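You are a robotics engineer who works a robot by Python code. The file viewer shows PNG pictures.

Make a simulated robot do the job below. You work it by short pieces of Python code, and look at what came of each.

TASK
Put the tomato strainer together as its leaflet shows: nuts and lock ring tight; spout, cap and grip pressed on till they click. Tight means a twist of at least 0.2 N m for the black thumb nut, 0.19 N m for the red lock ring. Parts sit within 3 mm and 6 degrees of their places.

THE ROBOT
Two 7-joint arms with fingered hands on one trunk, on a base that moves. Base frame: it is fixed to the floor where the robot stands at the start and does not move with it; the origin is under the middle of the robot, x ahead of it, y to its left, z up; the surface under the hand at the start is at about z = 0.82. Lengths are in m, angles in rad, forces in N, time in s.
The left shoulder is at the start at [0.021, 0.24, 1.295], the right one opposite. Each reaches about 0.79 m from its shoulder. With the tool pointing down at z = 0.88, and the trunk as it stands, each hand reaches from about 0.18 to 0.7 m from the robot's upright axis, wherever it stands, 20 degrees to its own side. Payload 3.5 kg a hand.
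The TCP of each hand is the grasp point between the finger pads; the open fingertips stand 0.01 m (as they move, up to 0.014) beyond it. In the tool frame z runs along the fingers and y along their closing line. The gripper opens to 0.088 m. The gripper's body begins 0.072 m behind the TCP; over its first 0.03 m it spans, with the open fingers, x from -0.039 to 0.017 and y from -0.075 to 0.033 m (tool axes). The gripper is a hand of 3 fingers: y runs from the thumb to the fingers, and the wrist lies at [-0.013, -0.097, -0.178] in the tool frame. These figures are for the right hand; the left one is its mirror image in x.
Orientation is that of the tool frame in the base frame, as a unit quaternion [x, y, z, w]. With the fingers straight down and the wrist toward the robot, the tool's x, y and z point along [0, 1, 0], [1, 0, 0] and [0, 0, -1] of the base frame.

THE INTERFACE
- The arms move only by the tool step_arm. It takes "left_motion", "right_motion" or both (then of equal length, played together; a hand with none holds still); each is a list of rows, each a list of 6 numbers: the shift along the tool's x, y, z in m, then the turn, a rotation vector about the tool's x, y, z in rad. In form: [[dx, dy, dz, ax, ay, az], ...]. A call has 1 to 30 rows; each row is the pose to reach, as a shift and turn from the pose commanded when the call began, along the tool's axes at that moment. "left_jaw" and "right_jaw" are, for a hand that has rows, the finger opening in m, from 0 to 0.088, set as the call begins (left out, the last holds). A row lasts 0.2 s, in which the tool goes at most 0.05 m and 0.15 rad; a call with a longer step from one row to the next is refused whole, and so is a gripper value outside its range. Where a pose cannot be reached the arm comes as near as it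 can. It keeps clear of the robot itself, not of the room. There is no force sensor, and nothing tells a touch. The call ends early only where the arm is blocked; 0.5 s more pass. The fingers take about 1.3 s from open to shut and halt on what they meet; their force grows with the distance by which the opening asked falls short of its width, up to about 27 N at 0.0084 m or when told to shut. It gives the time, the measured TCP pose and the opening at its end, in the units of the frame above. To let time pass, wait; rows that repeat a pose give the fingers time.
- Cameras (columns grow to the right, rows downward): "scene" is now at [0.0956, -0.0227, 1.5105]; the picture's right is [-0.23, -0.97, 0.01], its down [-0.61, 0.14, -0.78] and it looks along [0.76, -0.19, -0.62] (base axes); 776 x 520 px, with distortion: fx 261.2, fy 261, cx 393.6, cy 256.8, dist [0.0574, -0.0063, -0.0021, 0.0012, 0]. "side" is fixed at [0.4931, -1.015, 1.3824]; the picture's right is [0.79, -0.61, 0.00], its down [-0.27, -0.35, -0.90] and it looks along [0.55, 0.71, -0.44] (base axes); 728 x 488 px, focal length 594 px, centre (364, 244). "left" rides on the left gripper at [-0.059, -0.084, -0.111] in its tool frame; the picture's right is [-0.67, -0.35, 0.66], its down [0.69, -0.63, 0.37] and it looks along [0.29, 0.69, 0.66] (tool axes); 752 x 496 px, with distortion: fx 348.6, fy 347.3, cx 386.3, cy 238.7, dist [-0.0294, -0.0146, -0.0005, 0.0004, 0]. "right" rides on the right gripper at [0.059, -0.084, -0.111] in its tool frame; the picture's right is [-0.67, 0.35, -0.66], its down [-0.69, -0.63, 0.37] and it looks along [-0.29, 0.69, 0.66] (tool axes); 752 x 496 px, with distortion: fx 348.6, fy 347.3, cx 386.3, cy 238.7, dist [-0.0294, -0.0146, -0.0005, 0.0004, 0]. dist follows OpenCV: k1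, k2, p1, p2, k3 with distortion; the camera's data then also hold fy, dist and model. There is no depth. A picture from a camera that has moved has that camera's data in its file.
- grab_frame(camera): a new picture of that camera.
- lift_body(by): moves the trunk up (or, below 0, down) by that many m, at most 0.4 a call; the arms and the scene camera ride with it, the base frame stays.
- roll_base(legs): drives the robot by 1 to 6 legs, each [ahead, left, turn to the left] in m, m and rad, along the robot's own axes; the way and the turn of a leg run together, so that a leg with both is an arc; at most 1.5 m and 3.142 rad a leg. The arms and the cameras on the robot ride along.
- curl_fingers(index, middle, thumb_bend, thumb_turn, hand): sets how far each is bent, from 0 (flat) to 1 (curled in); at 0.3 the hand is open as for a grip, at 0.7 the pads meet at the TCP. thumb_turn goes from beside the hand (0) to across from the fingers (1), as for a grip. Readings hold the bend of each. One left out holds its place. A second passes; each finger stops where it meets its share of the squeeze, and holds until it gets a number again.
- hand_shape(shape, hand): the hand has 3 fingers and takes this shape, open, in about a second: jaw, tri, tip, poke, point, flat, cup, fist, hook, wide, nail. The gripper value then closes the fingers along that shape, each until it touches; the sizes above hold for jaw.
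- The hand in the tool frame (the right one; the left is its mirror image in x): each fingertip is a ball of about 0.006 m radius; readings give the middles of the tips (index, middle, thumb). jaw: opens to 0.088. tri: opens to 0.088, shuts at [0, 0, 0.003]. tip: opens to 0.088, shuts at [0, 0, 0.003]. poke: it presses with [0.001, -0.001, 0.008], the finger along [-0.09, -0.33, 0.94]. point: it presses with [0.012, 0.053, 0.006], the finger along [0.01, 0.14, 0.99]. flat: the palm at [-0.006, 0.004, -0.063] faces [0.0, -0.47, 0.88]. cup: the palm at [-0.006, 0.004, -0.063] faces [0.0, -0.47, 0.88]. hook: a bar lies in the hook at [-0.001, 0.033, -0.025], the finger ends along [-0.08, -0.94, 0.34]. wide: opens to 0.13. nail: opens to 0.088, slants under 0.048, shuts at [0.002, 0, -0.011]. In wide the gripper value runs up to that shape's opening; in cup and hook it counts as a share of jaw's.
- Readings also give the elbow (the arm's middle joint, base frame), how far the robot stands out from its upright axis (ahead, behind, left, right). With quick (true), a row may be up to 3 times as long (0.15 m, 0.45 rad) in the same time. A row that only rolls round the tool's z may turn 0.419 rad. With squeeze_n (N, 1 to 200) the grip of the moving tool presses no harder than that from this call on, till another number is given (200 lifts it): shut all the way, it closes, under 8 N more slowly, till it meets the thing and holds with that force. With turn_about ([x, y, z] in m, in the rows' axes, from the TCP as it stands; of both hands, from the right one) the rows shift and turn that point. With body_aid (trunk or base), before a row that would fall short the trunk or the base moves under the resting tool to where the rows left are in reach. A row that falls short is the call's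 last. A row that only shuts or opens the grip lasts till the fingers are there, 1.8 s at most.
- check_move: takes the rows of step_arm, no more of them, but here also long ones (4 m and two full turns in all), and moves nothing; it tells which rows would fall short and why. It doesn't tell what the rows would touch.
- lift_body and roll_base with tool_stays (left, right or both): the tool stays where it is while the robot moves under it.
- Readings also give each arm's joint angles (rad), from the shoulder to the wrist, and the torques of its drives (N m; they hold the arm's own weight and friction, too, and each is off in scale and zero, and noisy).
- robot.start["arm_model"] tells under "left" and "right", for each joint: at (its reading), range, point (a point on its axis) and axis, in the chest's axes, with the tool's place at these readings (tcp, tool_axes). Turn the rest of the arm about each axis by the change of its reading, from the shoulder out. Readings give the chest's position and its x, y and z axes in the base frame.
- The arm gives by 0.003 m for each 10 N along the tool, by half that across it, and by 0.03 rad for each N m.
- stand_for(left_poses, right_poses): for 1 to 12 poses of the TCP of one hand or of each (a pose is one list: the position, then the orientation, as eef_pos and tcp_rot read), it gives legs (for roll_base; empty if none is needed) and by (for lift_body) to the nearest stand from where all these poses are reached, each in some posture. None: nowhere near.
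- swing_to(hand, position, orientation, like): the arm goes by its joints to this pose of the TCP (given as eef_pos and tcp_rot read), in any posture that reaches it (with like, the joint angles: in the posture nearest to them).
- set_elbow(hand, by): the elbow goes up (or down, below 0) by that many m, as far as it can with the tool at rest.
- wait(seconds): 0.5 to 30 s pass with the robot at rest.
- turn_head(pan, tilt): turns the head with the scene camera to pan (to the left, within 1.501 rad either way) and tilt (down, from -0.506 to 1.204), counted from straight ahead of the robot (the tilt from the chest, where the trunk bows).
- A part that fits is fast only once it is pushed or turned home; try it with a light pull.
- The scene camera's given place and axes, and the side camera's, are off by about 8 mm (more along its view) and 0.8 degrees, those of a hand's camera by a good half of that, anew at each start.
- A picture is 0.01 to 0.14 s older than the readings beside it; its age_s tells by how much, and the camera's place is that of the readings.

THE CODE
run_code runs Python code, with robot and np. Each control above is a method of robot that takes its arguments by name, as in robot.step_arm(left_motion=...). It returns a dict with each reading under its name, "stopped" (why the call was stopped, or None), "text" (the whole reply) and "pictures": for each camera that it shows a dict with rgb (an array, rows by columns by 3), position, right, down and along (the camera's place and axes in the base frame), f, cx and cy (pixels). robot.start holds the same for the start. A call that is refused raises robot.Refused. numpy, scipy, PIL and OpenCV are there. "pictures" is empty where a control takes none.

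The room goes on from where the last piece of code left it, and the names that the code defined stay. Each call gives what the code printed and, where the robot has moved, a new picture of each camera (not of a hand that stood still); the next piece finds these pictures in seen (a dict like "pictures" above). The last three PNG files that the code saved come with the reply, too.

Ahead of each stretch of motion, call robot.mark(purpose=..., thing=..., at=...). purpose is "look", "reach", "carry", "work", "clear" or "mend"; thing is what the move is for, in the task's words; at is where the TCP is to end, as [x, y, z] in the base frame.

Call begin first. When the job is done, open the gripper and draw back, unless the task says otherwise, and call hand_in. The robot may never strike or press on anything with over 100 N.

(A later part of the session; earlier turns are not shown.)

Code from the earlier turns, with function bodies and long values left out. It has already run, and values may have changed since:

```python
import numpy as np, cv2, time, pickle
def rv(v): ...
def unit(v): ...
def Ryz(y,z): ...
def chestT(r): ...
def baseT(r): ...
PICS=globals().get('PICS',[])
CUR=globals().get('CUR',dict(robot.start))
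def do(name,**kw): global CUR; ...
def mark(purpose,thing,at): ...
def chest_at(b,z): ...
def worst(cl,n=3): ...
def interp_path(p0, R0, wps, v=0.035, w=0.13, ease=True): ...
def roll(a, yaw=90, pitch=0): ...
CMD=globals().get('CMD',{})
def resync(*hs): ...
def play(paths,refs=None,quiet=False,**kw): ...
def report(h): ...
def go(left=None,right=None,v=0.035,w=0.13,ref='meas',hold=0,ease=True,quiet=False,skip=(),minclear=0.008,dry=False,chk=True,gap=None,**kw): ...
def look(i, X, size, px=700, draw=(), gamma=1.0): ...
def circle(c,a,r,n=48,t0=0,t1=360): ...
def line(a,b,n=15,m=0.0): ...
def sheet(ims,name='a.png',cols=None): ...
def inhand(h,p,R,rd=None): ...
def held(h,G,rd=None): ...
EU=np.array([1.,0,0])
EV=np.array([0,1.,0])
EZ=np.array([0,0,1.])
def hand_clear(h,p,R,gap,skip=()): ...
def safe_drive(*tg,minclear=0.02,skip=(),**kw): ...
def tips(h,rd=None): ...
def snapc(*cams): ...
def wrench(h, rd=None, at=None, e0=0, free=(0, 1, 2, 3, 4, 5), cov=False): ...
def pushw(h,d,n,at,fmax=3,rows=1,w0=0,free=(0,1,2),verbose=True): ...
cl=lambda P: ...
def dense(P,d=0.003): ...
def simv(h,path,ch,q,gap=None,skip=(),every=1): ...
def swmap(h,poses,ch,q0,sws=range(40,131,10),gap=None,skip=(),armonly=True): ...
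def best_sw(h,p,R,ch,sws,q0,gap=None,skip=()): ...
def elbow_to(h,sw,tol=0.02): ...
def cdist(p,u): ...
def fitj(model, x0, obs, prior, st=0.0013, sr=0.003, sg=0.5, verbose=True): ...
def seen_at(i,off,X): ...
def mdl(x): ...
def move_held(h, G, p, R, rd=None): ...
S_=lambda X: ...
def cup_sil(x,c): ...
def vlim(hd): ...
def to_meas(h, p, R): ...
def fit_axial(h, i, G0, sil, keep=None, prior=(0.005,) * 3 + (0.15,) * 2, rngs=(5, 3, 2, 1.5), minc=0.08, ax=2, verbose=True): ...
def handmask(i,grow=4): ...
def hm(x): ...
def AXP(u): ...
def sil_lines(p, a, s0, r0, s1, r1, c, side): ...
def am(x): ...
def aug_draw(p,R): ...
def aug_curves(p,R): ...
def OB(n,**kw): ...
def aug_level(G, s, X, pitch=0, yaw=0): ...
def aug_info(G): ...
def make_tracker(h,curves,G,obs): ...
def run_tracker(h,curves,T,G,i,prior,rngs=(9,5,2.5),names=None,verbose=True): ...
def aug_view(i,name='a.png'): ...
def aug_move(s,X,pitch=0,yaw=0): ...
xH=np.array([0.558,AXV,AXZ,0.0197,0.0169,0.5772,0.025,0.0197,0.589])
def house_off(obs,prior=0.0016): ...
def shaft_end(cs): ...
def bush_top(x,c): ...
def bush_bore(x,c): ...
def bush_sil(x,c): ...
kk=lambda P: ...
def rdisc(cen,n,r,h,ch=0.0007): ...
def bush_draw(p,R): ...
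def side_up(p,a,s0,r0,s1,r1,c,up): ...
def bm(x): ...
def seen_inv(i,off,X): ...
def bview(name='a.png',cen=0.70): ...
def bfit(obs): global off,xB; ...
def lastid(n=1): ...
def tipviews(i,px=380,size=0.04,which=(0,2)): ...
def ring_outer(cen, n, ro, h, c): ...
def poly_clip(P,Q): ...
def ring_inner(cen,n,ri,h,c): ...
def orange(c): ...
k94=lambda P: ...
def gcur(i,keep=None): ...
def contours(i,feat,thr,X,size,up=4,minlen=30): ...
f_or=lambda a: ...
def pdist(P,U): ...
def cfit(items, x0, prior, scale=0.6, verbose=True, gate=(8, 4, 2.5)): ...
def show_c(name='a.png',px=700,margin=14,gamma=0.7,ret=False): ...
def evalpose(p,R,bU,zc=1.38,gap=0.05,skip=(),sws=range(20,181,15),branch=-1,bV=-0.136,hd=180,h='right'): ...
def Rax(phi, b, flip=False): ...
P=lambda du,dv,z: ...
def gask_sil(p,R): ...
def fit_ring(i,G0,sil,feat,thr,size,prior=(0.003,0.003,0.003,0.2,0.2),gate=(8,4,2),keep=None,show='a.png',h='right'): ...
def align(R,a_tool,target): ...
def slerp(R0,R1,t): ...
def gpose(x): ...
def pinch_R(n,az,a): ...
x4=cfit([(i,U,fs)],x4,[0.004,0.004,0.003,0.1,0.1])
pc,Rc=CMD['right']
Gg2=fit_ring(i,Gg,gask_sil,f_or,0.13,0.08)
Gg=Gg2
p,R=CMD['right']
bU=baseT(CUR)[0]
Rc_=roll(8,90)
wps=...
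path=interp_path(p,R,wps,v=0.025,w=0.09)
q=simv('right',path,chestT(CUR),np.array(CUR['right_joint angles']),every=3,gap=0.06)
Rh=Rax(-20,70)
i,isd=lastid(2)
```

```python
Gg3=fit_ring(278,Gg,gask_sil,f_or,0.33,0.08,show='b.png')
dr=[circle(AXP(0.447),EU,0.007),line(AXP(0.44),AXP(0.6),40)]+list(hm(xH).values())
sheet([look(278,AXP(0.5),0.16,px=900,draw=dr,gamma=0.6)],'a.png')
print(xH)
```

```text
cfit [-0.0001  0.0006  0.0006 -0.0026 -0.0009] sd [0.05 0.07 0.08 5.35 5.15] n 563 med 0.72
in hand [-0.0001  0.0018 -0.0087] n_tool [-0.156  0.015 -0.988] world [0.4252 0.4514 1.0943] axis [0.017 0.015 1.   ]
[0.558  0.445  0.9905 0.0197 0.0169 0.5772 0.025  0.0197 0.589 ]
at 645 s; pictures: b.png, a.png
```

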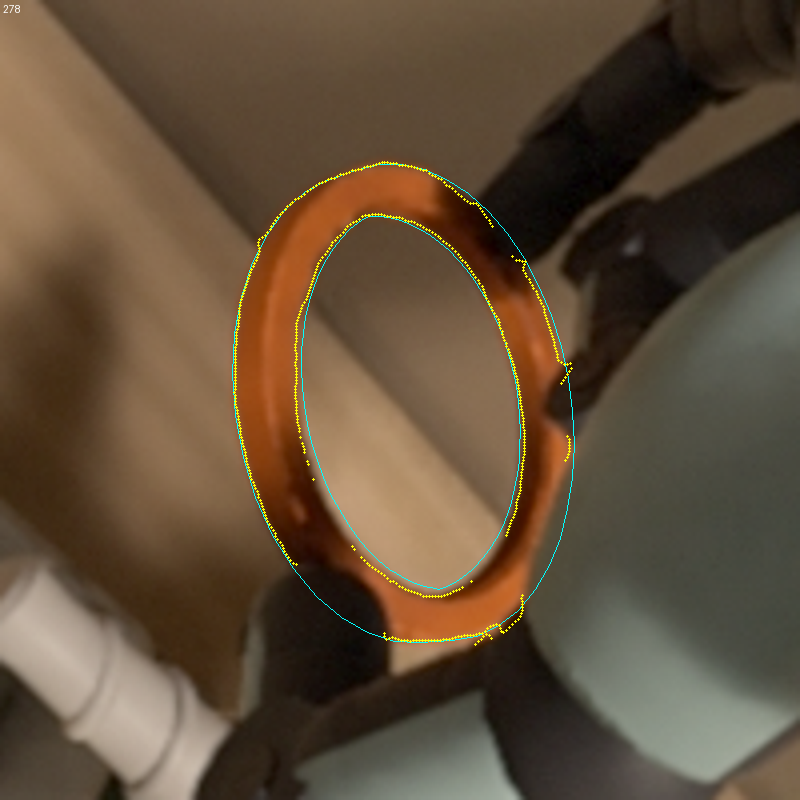

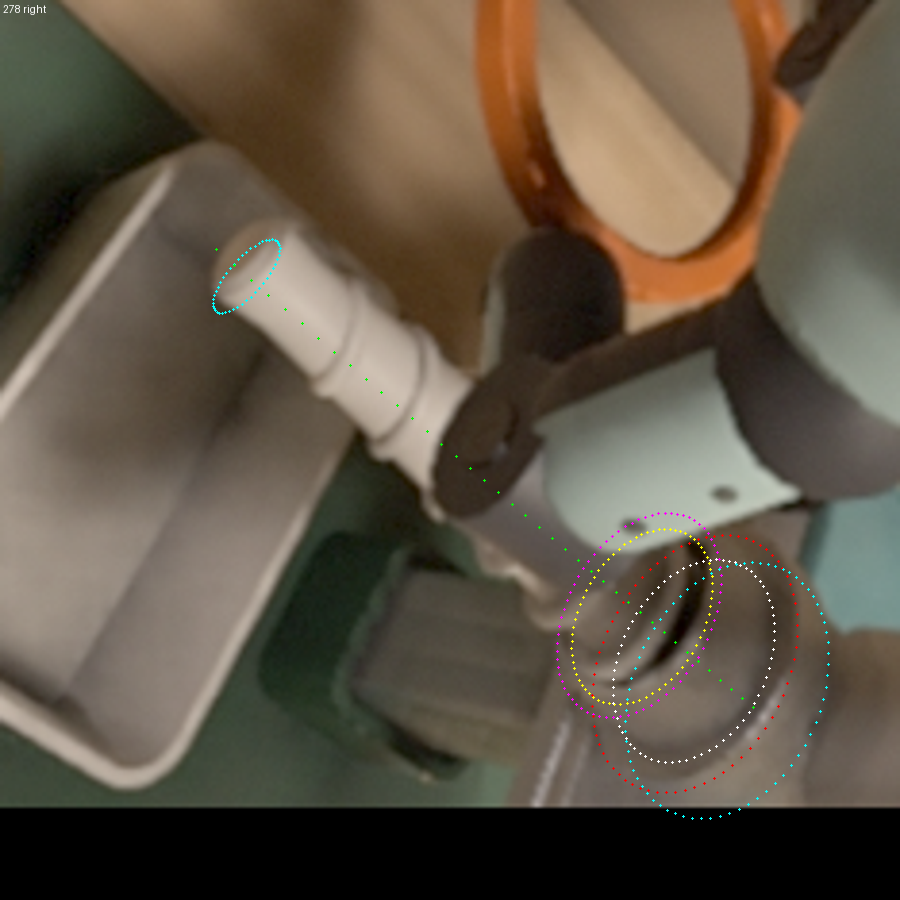

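```python
Gg=(0.5*(Gg[0]+Gg3[0]),Gg[1])
resync('right'); p,R=CMD['right']
Rh=Rax(-20,70)
tp=lambda X,R:np.array(X)-R@Gg[0]
wps=[(tp([0.41,0.447,1.04],slerp(R,Rh,0.6)),slerp(R,Rh,0.6)),(tp([0.425,0.447,0.992],Rh),Rh)]
go(right=wps,v=0.018,w=0.1,ref='cmd',gap=0.05,skip=('augerT',))
snapc('right'); i=lastid()
Gg3=fit_ring(i,Gg,gask_sil,f_or,0.33,0.08,show='b.png')
dr=[circle(AXP(0.447),EU,0.0078),line(AXP(0.44),AXP(0.6),40)]+list(hm(xH).values())
sheet([look(i,AXP(0.47),0.13,px=900,draw=dr,gamma=0.6)],'a.png')
```

```text
right n 13 err 0.0000 margin j6 0.22 | q [ 0.53  0.94 -0.82  0.87  1.76 -2.64  1.94] elb [0.516 0.327 1.231] | cup/finger 72 augerM/finger 72 leaflet/fore 73 dishB/finger 97
right t 648.4 [0.4325 0.4447 0.9903] dp [-1.   0.2  0.8] dr [-2.  0. -0.] gap 0.0439 elb [0.512 0.333 1.244] q [ 0.57  0.99 -0.96  0.9   1.84 -2.56  1.94] chz 1.379
pics [('right', 280)]
cfit [-0.0009  0.0014  0.0018 -0.0073  0.0045] sd [0.08 0.11 0.14 3.31 0.74] n 431 med 0.69
in hand [-0.0009  0.0029 -0.0073] n_tool [-0.161  0.02  -0.987] world [0.428  0.448  0.9919] axis [-0.873  0.186  0.451]
at 648 s; pictures: scene, right, side, b.png, a.png
```

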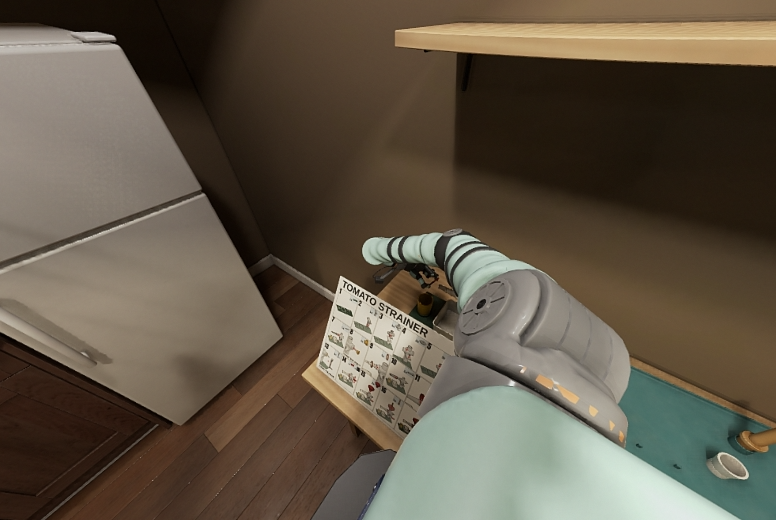

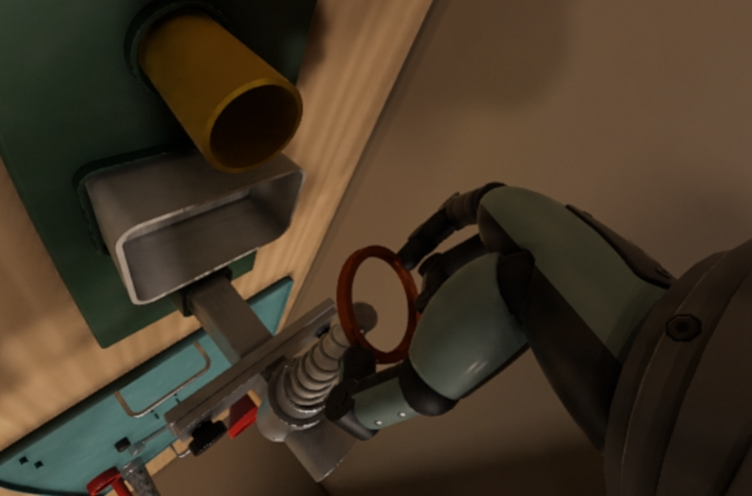

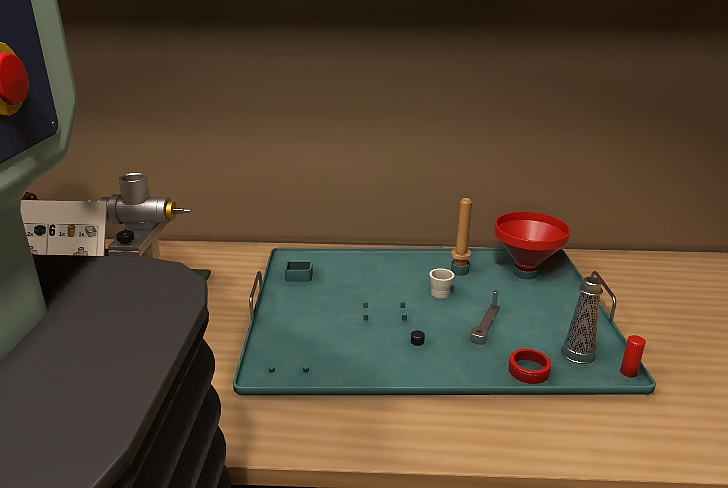

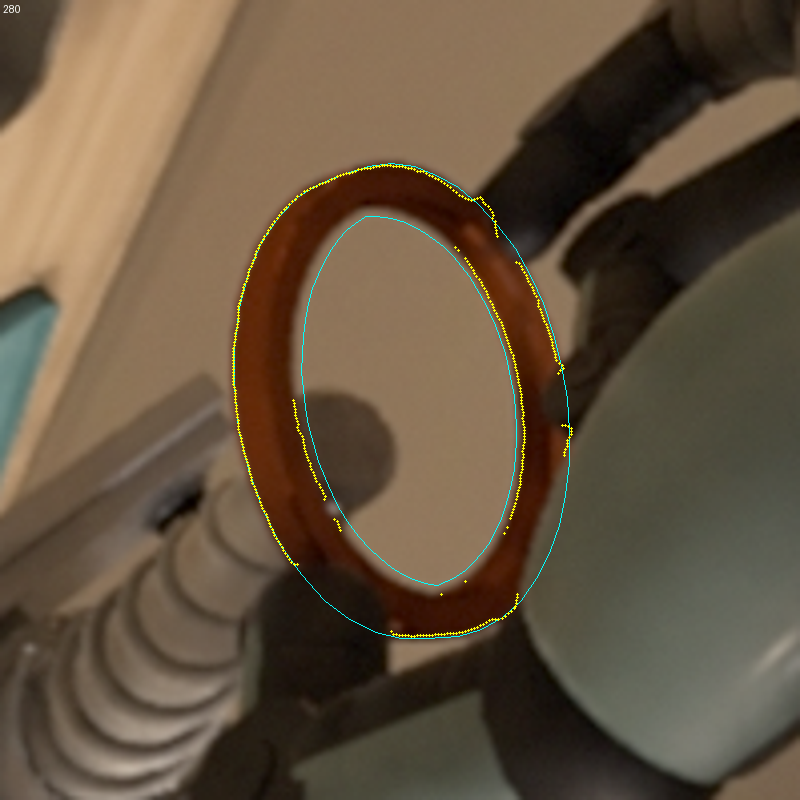

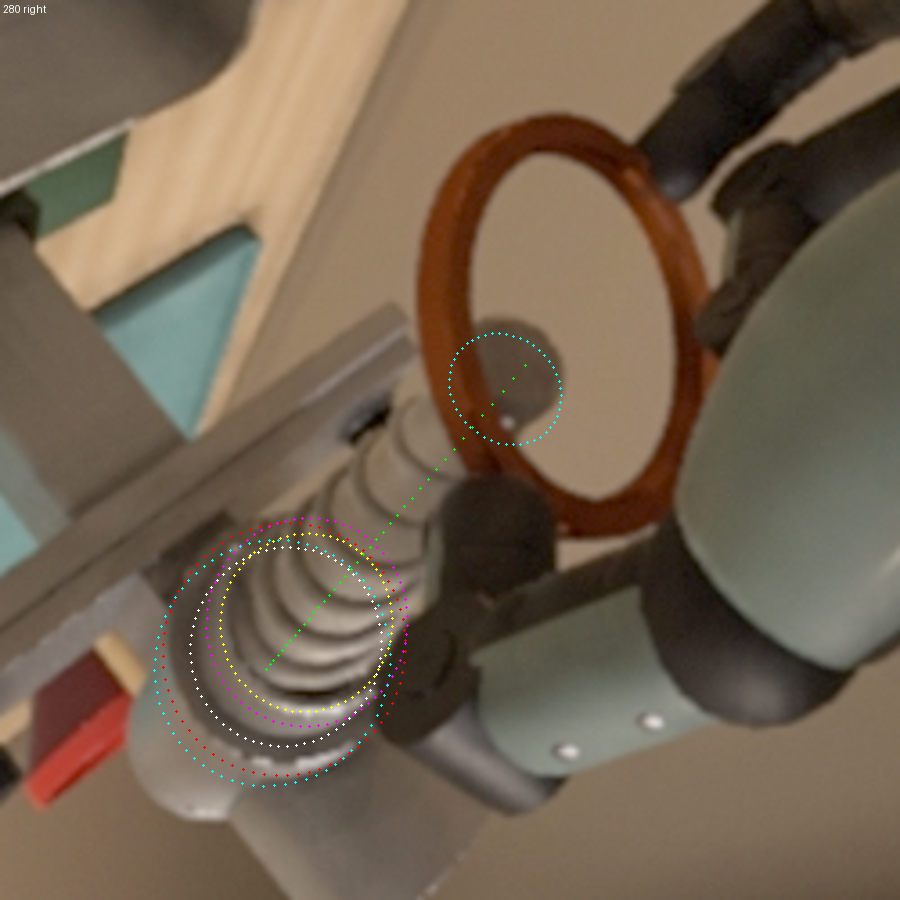

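```python
w0=wrench('right',free=(0,1,2))[:3]
pc,Rc=CMD['right']
go(right=[(pc+[0.042,0.0005,-0.001],Rc)],v=0.012,ref='cmd',gap=0.05,skip=('augerT','augerM'))
print((wrench('right',free=(0,1,2))[:3]-w0).round(1), held('right',Gg)[0])
pushw('right',[0.016,0,-0.002],2,None,fmax=2,rows=2,w0=w0)
report('right'); print(held('right',Gg)[0])
snapc('right'); i=lastid()
sheet([look(i,AXP(0.475),0.12,px=900,gamma=0.55)],'a.png')
```

```text
right n 5 err 0.0000 margin j6 0.30 | q [ 0.46  1.1  -0.97  1.11  1.91 -2.56  2.04] elb [0.547 0.358 1.254] | cup/finger 72 leaflet/fore 75 dishB/finger 82 dishC0/finger 82
right t 649.8 [0.477  0.4447 0.989 ] dp [ 1.6 -0.3  0.5] dr [-1. -0. -7.] gap 0.0439 elb [0.549 0.36  1.26 ] q [ 0.46  1.12 -0.99  1.13  1.94 -2.55  2.05] chz 1.380
[ 0.3 -0.3  0.5] [0.4686 0.4472 0.9914]
0 moved [ 6.2 -1.  -2.2] F [ 0.5 -0.4  0.8] gap 0.0439
1 moved [14.9 -1.4 -1.5] F [-0.   0.2 -1.2] gap 0.0439
right t 651.5 [0.4919 0.4433 0.9875] dp [ 0.5 -1.7  1. ] dr [-0.  2. -4.] gap 0.0439 elb [0.562 0.368 1.264] q [ 0.42  1.16 -0.99  1.2   1.94 -2.52  2.08] chz 1.380
[0.4835 0.4458 0.99  ]
pics [('right', 281)]
at 651 s; pictures: scene, right, side, a.png
```

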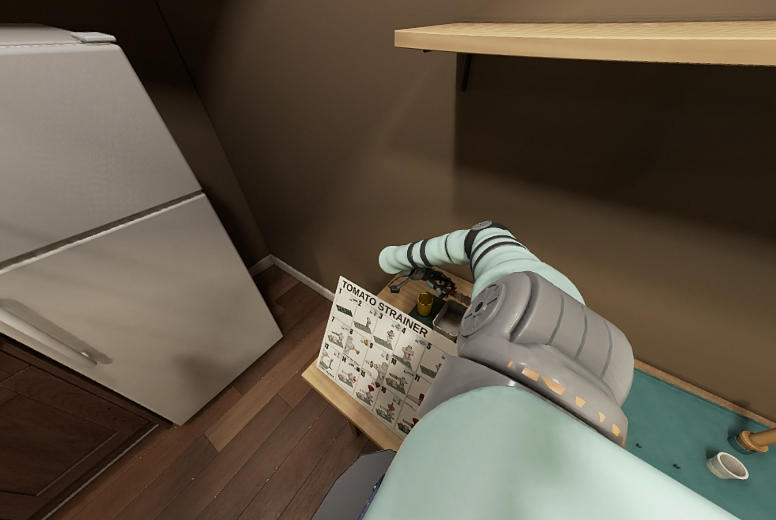

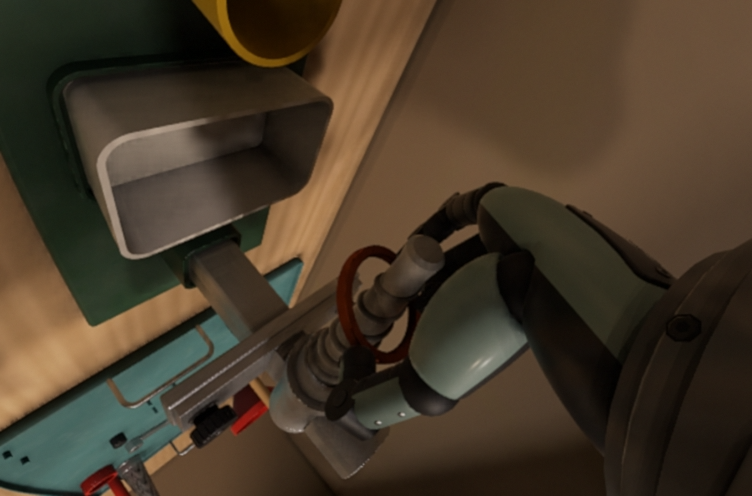

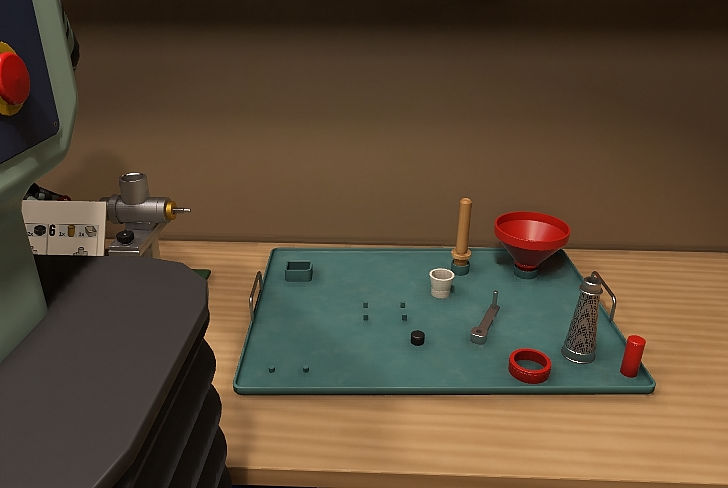

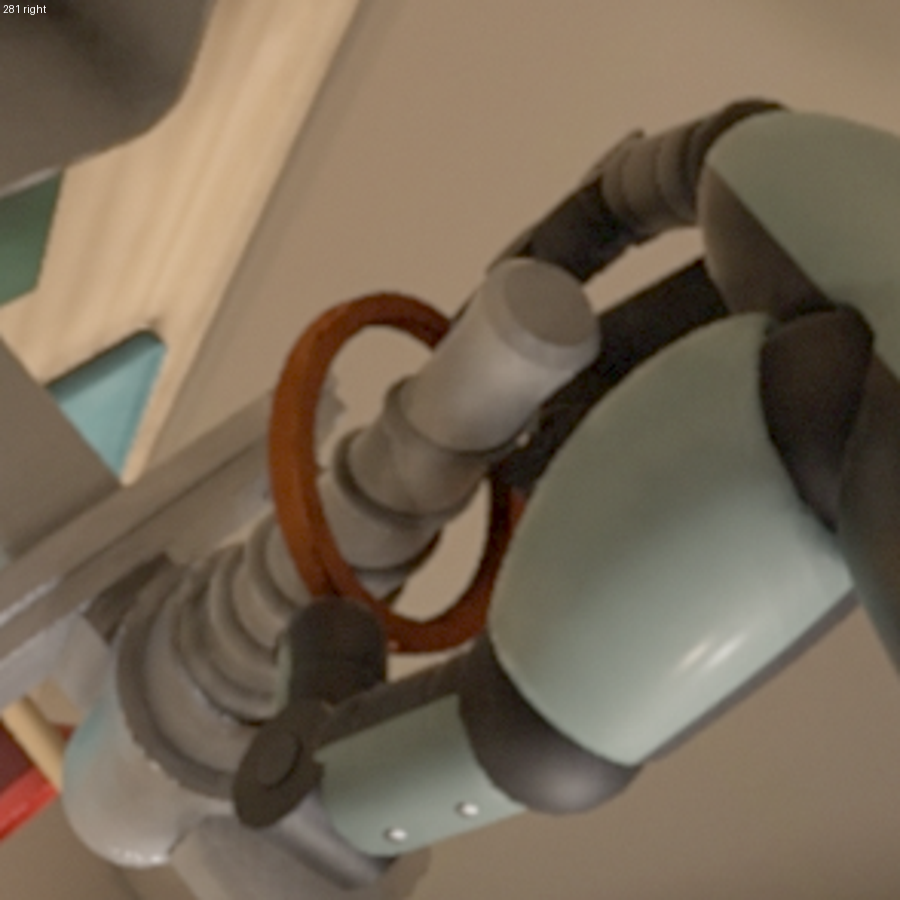

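```python
pc,Rc=CMD['right']
mark('reach','gasket',np.array([0.49,0.446,0.981]))
play({'right':[(pc,Rc),(pc,Rc)]},right_jaw=0.07)
R3=roll(25,90)
pm,Rm=to_meas('right',np.array([0.488,0.446,0.992]),R3)
go(right=[(pm,Rm)],v=0.012,w=0.11,ref='cmd',gap=0.07,skip=('augerT','augerM'))
do('hand_shape',shape='tip',hand='right')
snapc('right'); i=lastid()
sheet([look(i,AXP(0.49),0.12,px=900,gamma=0.55)],'a.png')
```

```text
right t 653.0 [0.4917 0.4434 0.9879] dp [ 0.3 -1.6  1.4] dr [-0.  2. -4.] gap 0.0704 elb [0.562 0.368 1.264] q [ 0.42  1.16 -0.99  1.2   1.94 -2.52  2.07] chz 1.380
right n 9 err 0.0000 margin j6 0.38 | q [ 0.08  1.49 -0.78  1.8   1.44 -1.89  2.56] elb [0.639 0.406 1.339] | hTube/finger 56 leaflet/wrist 72 hCollar/finger 75 dishA/finger 76
right t 656.1 [0.4873 0.4476 0.9923] dp [-0.4  0.   1.7] dr [-1.  3.  4.] gap 0.0706 elb [0.64  0.405 1.338] q [ 0.07  1.5  -0.77  1.81  1.44 -1.88  2.57] chz 1.380
pics [('right', 282)]
at 658 s; pictures: scene, right, side, a.png
```

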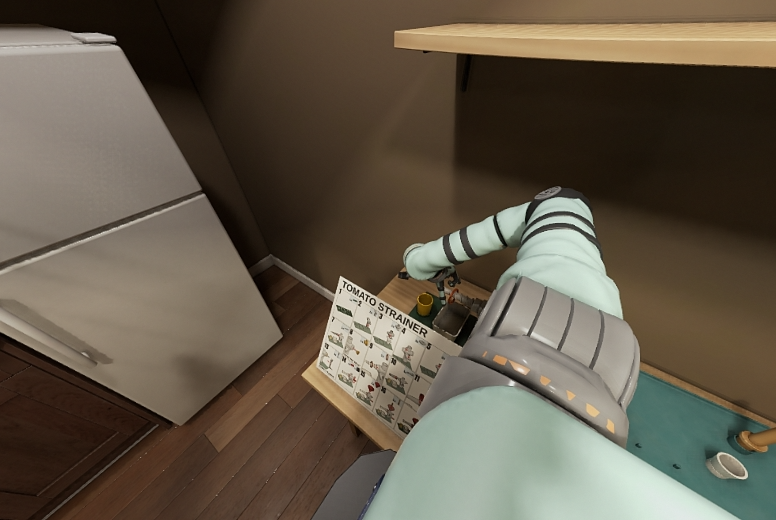

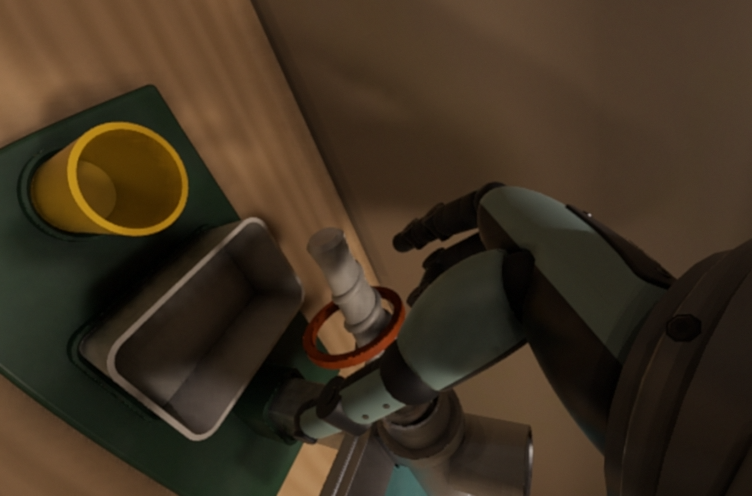

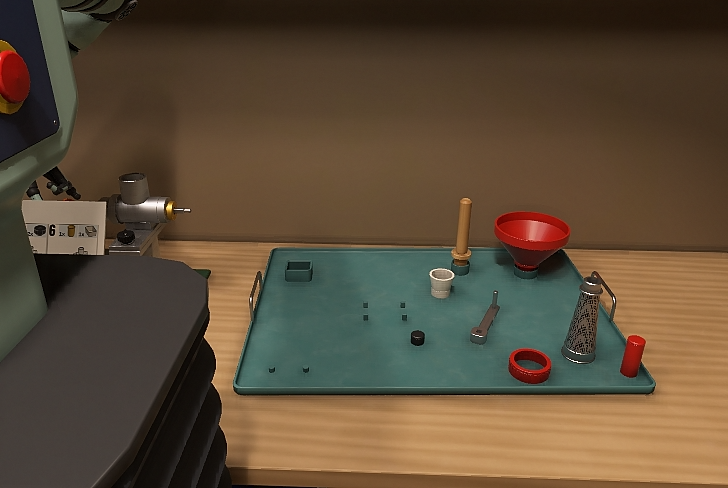

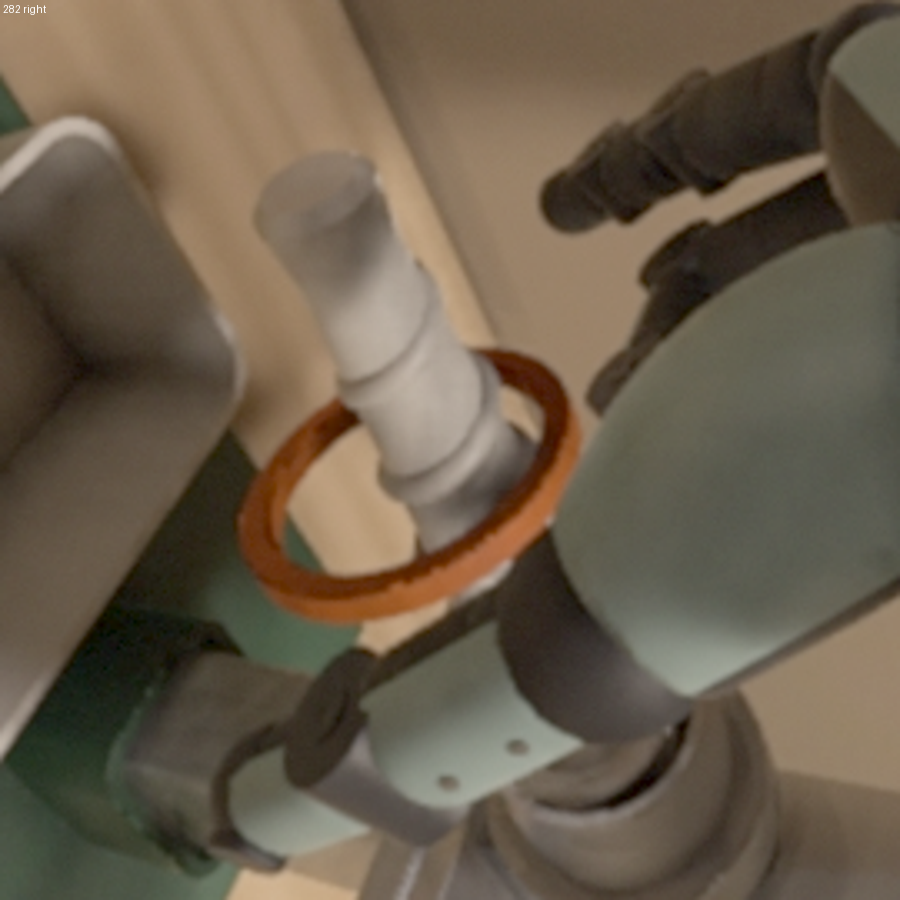

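```python
def gask2(p,R,g=0.0): 
    h=0.004+1.5*g; n=R[:,2]
    return [lambda c:ring_outer(p+n*h/2,n,0.025+g,h,c),lambda c:ring_inner(p+n*h/2,n,0.0208-g,h,c)]
def fit_gask(i,p0,R0,thr=0.3,prior=(0.004,0.002,0.003,0.2,0.2,0.0004),gate=(8,4,2,1.2),show='a.png'):
    U=np.vstack(contours(i,f_or,thr,p0,0.08))
    P=lambda x:(p0+x[:3],R0@rv([x[3],x[4],0]))
    x=cfit([(i,U,[(lambda x,c,k=k:gask2(*P(x),x[5])[k](c)) for k in range(2)])],np.zeros(6),prior,gate=gate)
    p,R=P(x); print('gasket',p.round(4),'axis',R[:,2].round(3))
    if show: show_c(show,800,margin=40)
    return p,R
Rring=Ryz(EV,-EU)
pr,Rr=fit_gask(282,np.array([0.49,0.447,0.98]),Rring)
print(tips('right'))
```

```text
cfit [ 0.0004 -0.0024  0.0029  0.0336 -0.0238 -0.0002] sd [ 0.16  0.11  0.15  0.42 10.54  0.04] n 321 med 0.32
gasket [0.4904 0.4446 0.9829] axis [-0.999 -0.034 -0.024]
[[0.4897 0.4965 0.9893]
 [0.4778 0.4443 1.0297]
 [0.4897 0.3978 0.9907]]
at 658 s; pictures: a.png
```

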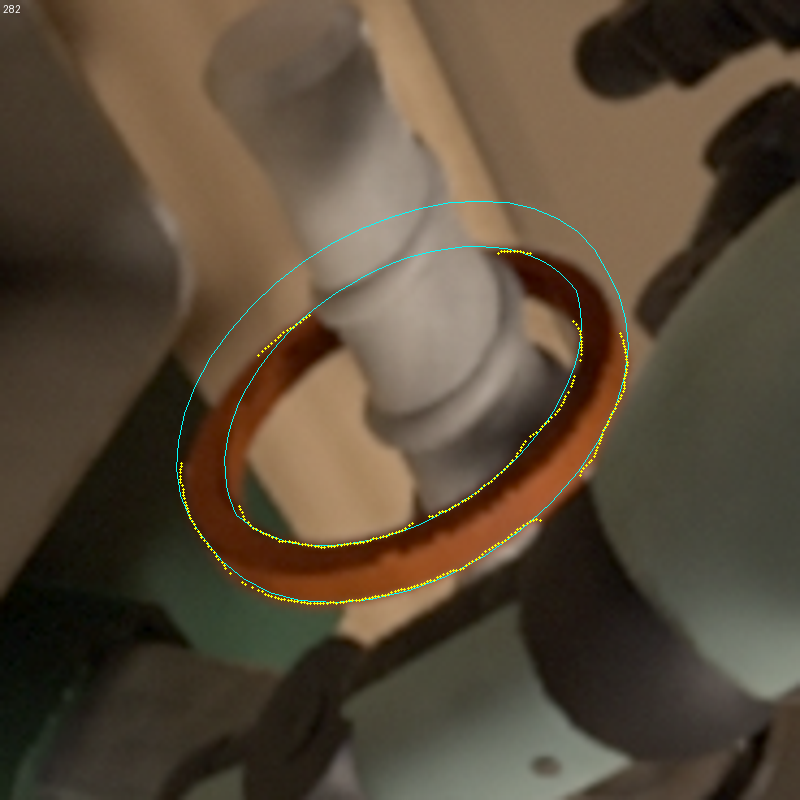

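```python
n0=unit([-0.96,0.26,0.0]); R0=align(Rring,[0,0,1],n0)
pr,Rr=fit_gask(282,np.array([0.494,0.446,0.981]),R0,gate=(12,6,3,1.5))
```

```text
cfit [ 0.0029  0.0002 -0.001   0.1534 -0.0738 -0.0002] sd [0.09 0.06 0.06 4.79 0.39 0.03] n 467 med 0.26
gasket [0.4969 0.4462 0.98  ] axis [-0.991  0.11  -0.073]
at 658 s; pictures: a.png
```

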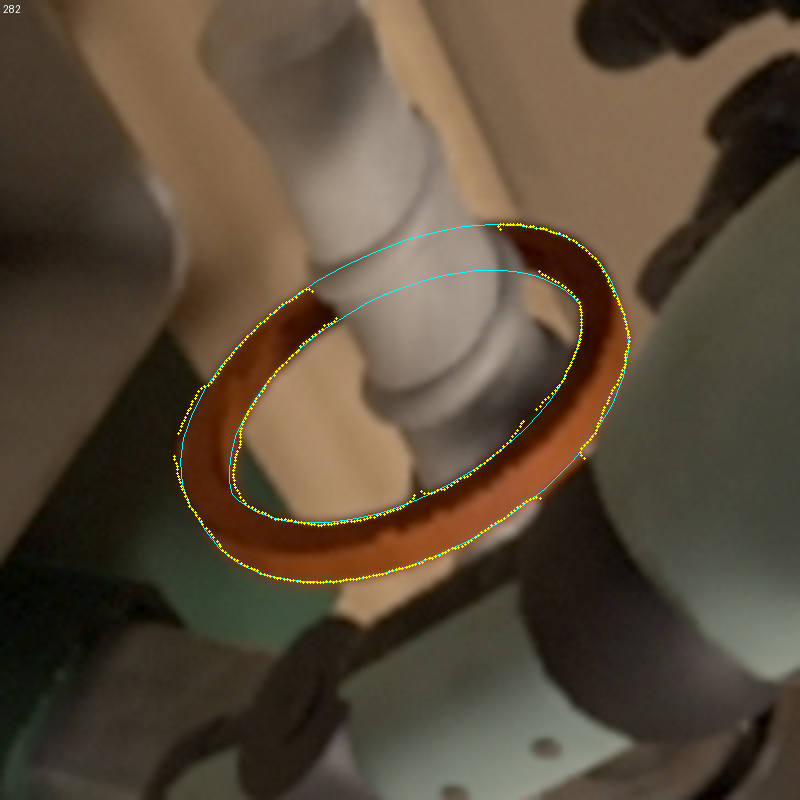

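```python
R3=roll(25,84)
resync('right')
pm=pr-0.002*R3[:,2]+0.0004*R3[:,1]
go(right=[(pm,R3)],v=0.006,w=0.05,ref='cmd',gap=0.07,skip=('augerT','augerM'),right_jaw=0.047)
snapc('right'); i=lastid()
pr2,Rr2=fit_gask(i,pr,Rr,prior=(0.002,0.002,0.002,0.05,0.05,0.0004))
T=tips('right'); print(T[[0,2]],CUR['right_fingertips']); print('off plane',((T[[0,2]]-pr2)@Rr2[:,2]).round(4),'radial',np.linalg.norm(T[[0,2]]-pr2,axis=1).round(4),'mid',(T[[0,2]].mean(0)-pr2).round(4))
```

```text
right n 4 err 0.0000 margin j7 0.37 | q [ 0.08  1.47 -0.78  1.75  1.5  -1.91  2.63] elb [0.639 0.406 1.331] | hTube/finger 44 hCollar/finger 62 leaflet/wrist 73 postP/finger 78
right t 661.6 [0.4957 0.4454 0.9823] dp [-0.5 -1.3  0.5] dr [ 3. -2. -1.] gap 0.0469 elb [0.638 0.405 1.332] q [ 0.08  1.47 -0.78  1.77  1.5  -1.92  2.64] chz 1.380
pics [('right', 283)]
cfit [ 0.0014 -0.0009  0.0003 -0.0248 -0.0193 -0.0003] sd [0.13 0.09 0.1  0.37 4.94 0.03] n 348 med 0.32
gasket [0.4983 0.4453 0.9803] axis [-0.987  0.135 -0.093]
[[0.5015 0.4731 0.9796]
 [0.4944 0.4155 0.9799]] [[-0.0001, 0.0272, 0.004], [-0.0071, -0.0031, -0.0409], [0.0006, -0.0308, 0.003]]
off plane [ 0.0007 -0.0001] radial [0.028  0.0301] mid [-0.0004 -0.001  -0.0005]
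at 662 s; pictures: scene, right, side, a.png
```

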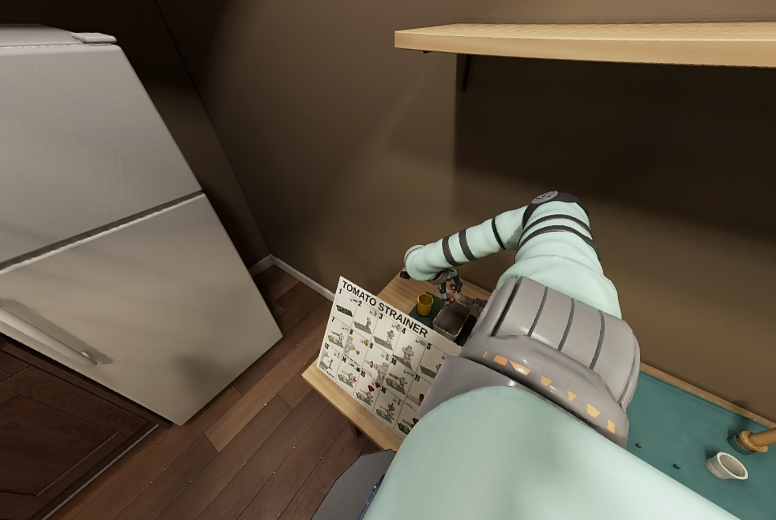

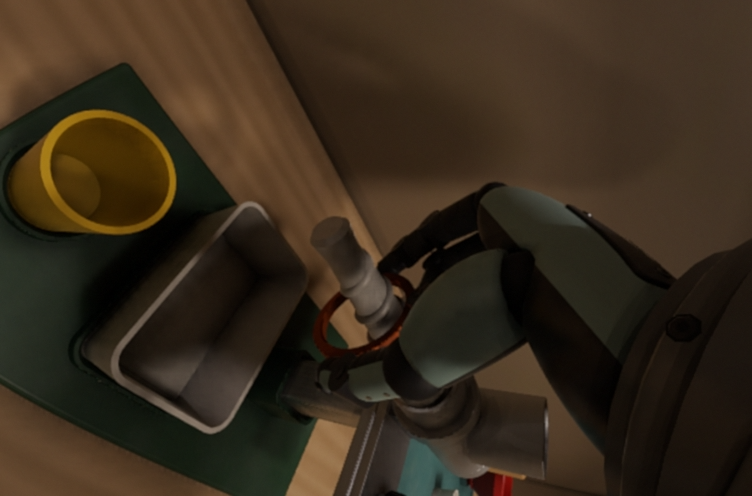

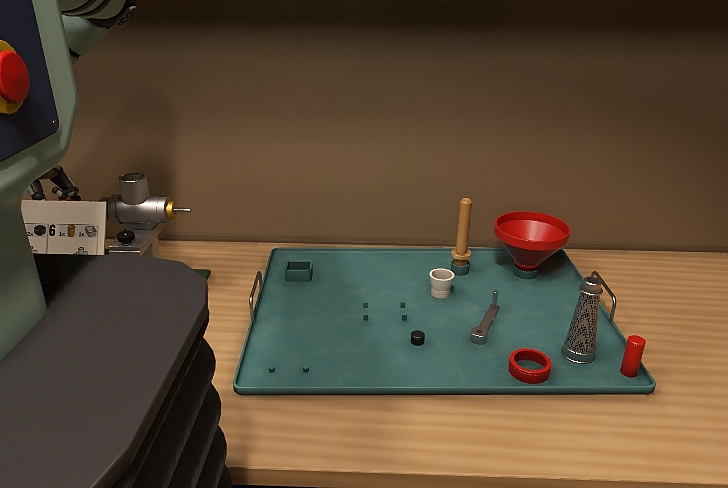

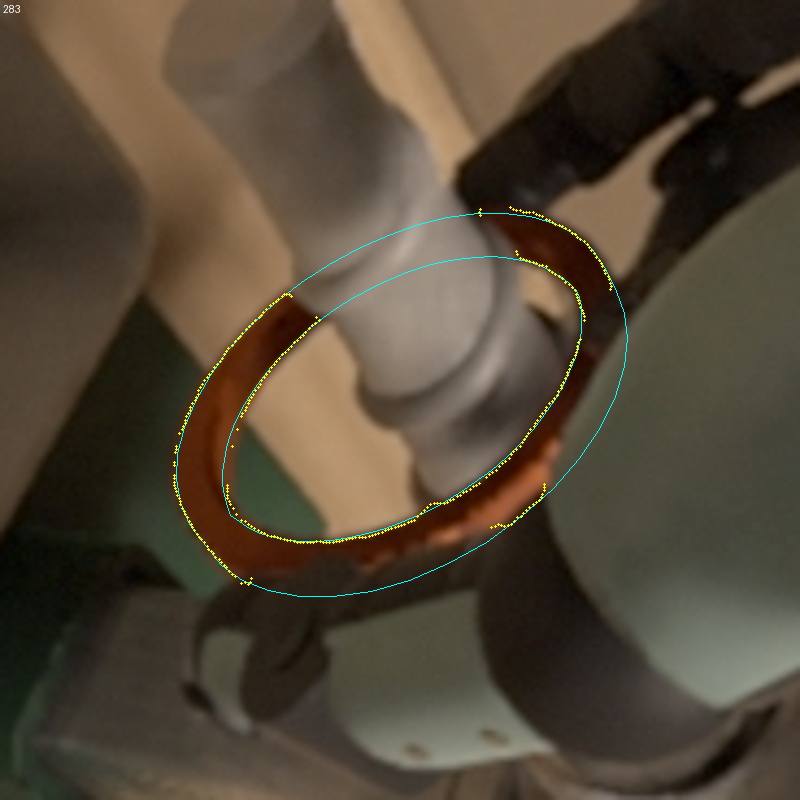

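```python
pc,Rc=CMD['right']
play({'right':[(pc,Rc)]},right_jaw=0.0,squeeze_n=5)
print(CUR['right_fingertips'])
Gg=inhand('right',pr2,Rr2,PICS[283]['rd']); print(Gg[0].round(4),Gg[1][:,2].round(3))
mark('carry','gasket',AXP(0.574))
p,R=held('right',Gg); Rt=align(R,[0,0,1],-EU)
w1=move_held('right',Gg,np.array([0.4985,0.4455,0.989]),Rt); w2=move_held('right',Gg,np.array([0.535,0.4455,0.9908]),Rt)
go(right=[w1,w2],v=0.008,w=0.05,ref='cmd',gap=0.046,skip=('augerT','augerM','hTube'))
snapc('right'); i=lastid()
pr3,Rr3=fit_gask(i,*held('right',Gg),prior=(0.002,0.002,0.002,0.1,0.1,0.0004),show='b.png')
sheet([look(i,AXP(0.56),0.085,px=1000,gamma=0.5)],'a.png')
```

```text
right t 662.1 [0.4959 0.4453 0.982 ] dp [-0.3 -1.4  0.2] dr [4. 0. 1.] gap 0.0441 elb [0.638 0.405 1.332] q [ 0.08  1.47 -0.78  1.77  1.5  -1.92  2.64] chz 1.380
[[0.0, 0.0268, 0.0035], [-0.0066, -0.003, -0.0461], [0.0004, -0.0309, 0.0015]]
[-0.0002 -0.0007  0.0032] [ 0.941  0.031 -0.337]
right n 9 err 0.0000 margin j7 0.38 | q [-0.13  1.65 -0.76  1.97  1.26 -1.61  2.62] elb [0.665 0.411 1.384] | hCollar/finger 28 hNeck/finger 53 postP/finger 54 nutF/finger 63
right t 664.5 [0.5335 0.4473 0.992 ] dp [-0.5 -0.3 -1.5] dr [ 5.  4. -8.] gap 0.0439 elb [0.669 0.409 1.385] q [-0.13  1.65 -0.76  1.98  1.26 -1.62  2.64] chz 1.380
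pics [('right', 284)]
cfit [-0.0002 -0.0003  0.0008  0.0037 -0.0161 -0.0004] sd [0.07 0.08 0.08 0.42 6.04 0.03] n 337 med 0.25
gasket [0.5362 0.4462 0.9907] axis [-1.     0.006 -0.012]
at 664 s; pictures: scene, right, side, b.png, a.png
```

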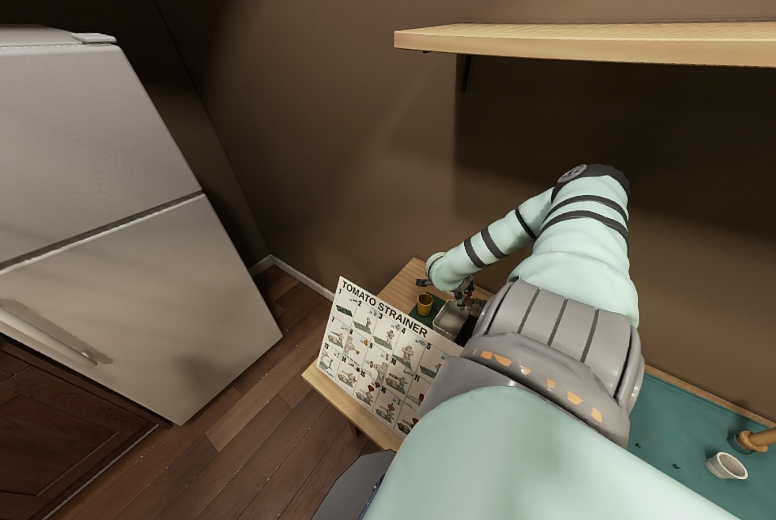

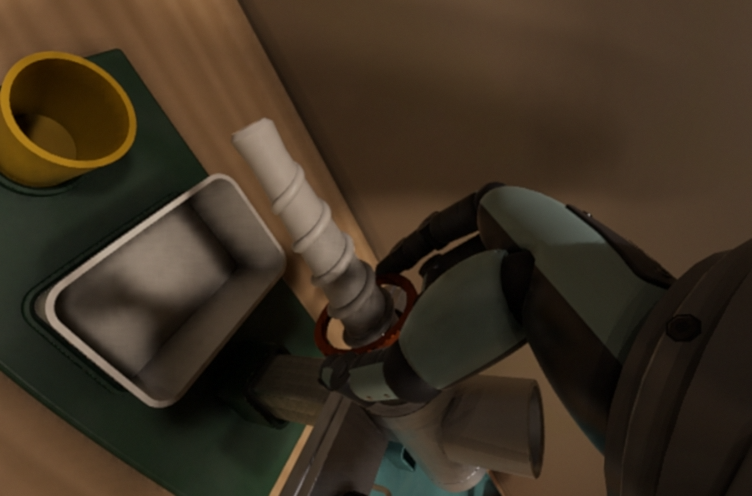

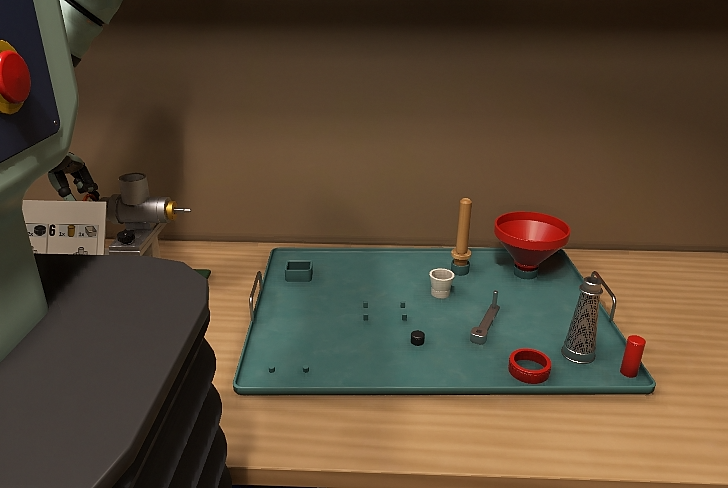

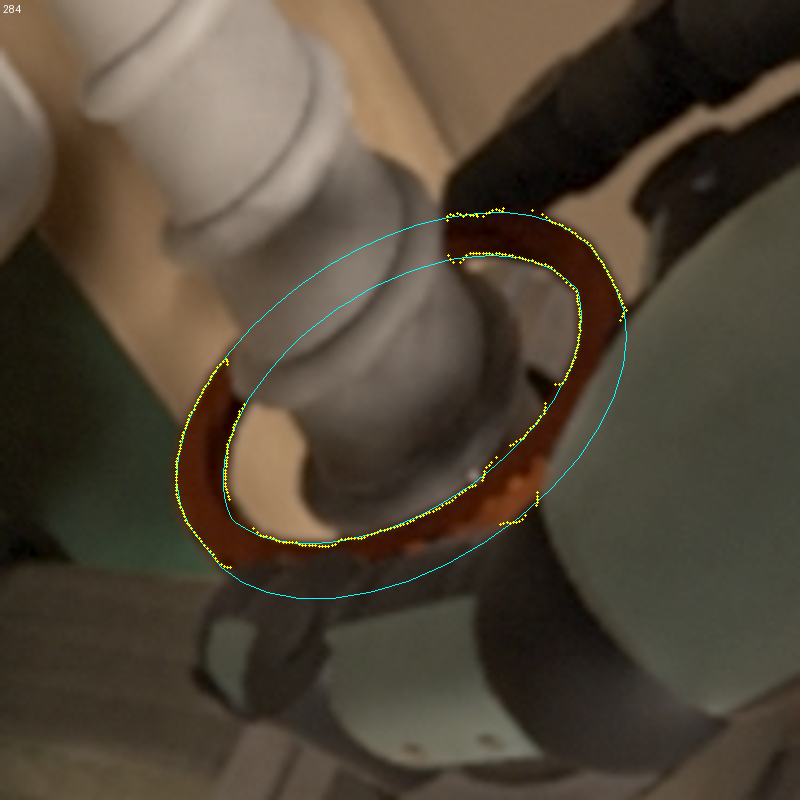

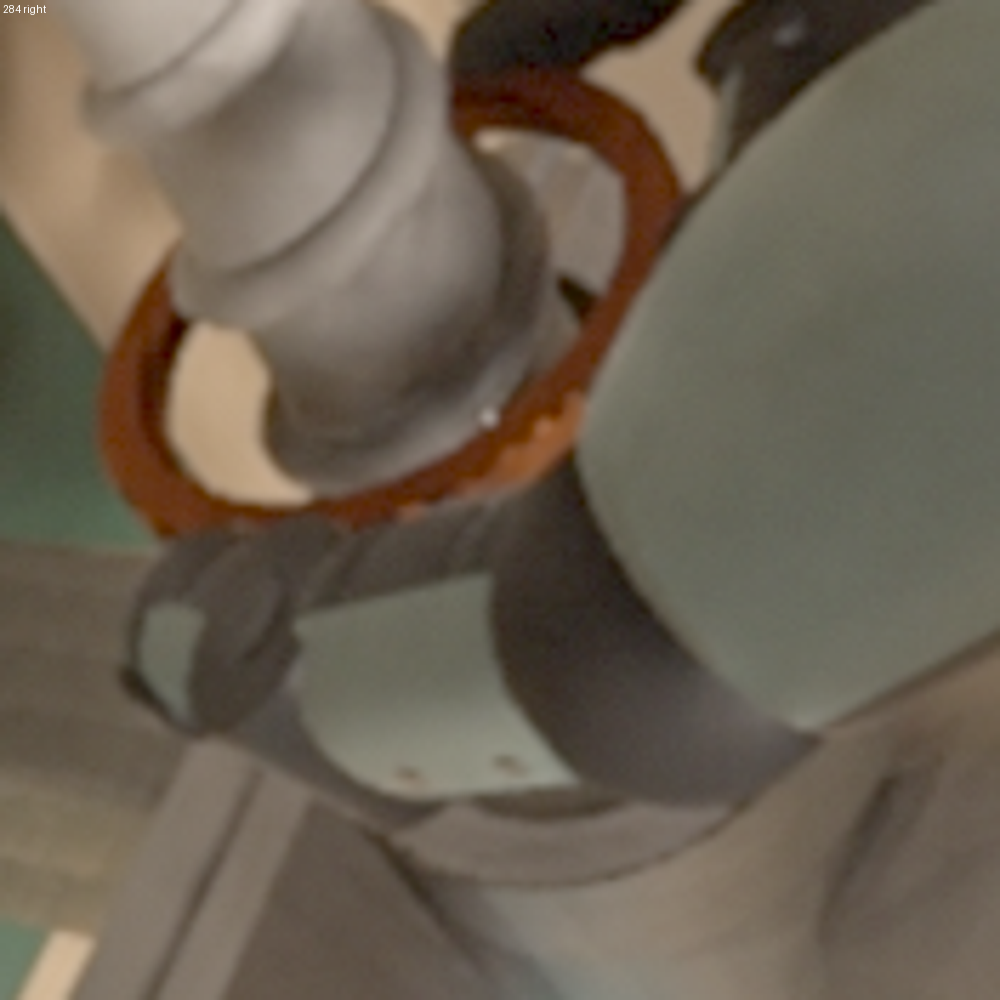

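```python
def hfull(d=(0,0,0)):
    d=np.array(d); y=xH.copy(); y[[0,5,8]]+=d[0]; y[1]+=d[1]; y[2]+=d[2]; M=hm(y)
    M['nk']=cl(circle(np.array([0.617,0.445,1.0464])+d,EZ,0.0219,72)); M['re']=cl(circle(AXP(0.669)+d,EU,0.0227,72))
    N=np.array([0.617,0.445,1.0])+d
    M['n1']=lambda c:sil_lines(N,EZ,0.012,0.0219,0.046,0.0219,c,1); M['n2']=lambda c:sil_lines(N,EZ,0.012,0.0219,0.046,0.0219,c,-1)
    M['t1']=lambda c:sil_lines(AXP(0.59)+d,EU,0,0.0227,0.079,0.0227,c,1); M['t2']=lambda c:sil_lines(AXP(0.59)+d,EU,0,0.0227,0.079,0.0227,c,-1)
    return M
def hdraw(i,d=(0,0,0),keys=None): return [ (v(PICS[i]) if callable(v) else v) for k,v in hfull(d).items() if keys is None or k in keys]
sheet([look(284,np.array([0.605,0.445,1.005]),0.125,px=950,gamma=0.5,draw=hdraw(284)),look(282,np.array([0.59,0.445,1.005]),0.125,px=950,gamma=0.5,draw=hdraw(282))],'a.png')
```

```text
at 664 s; pictures: a.png
```

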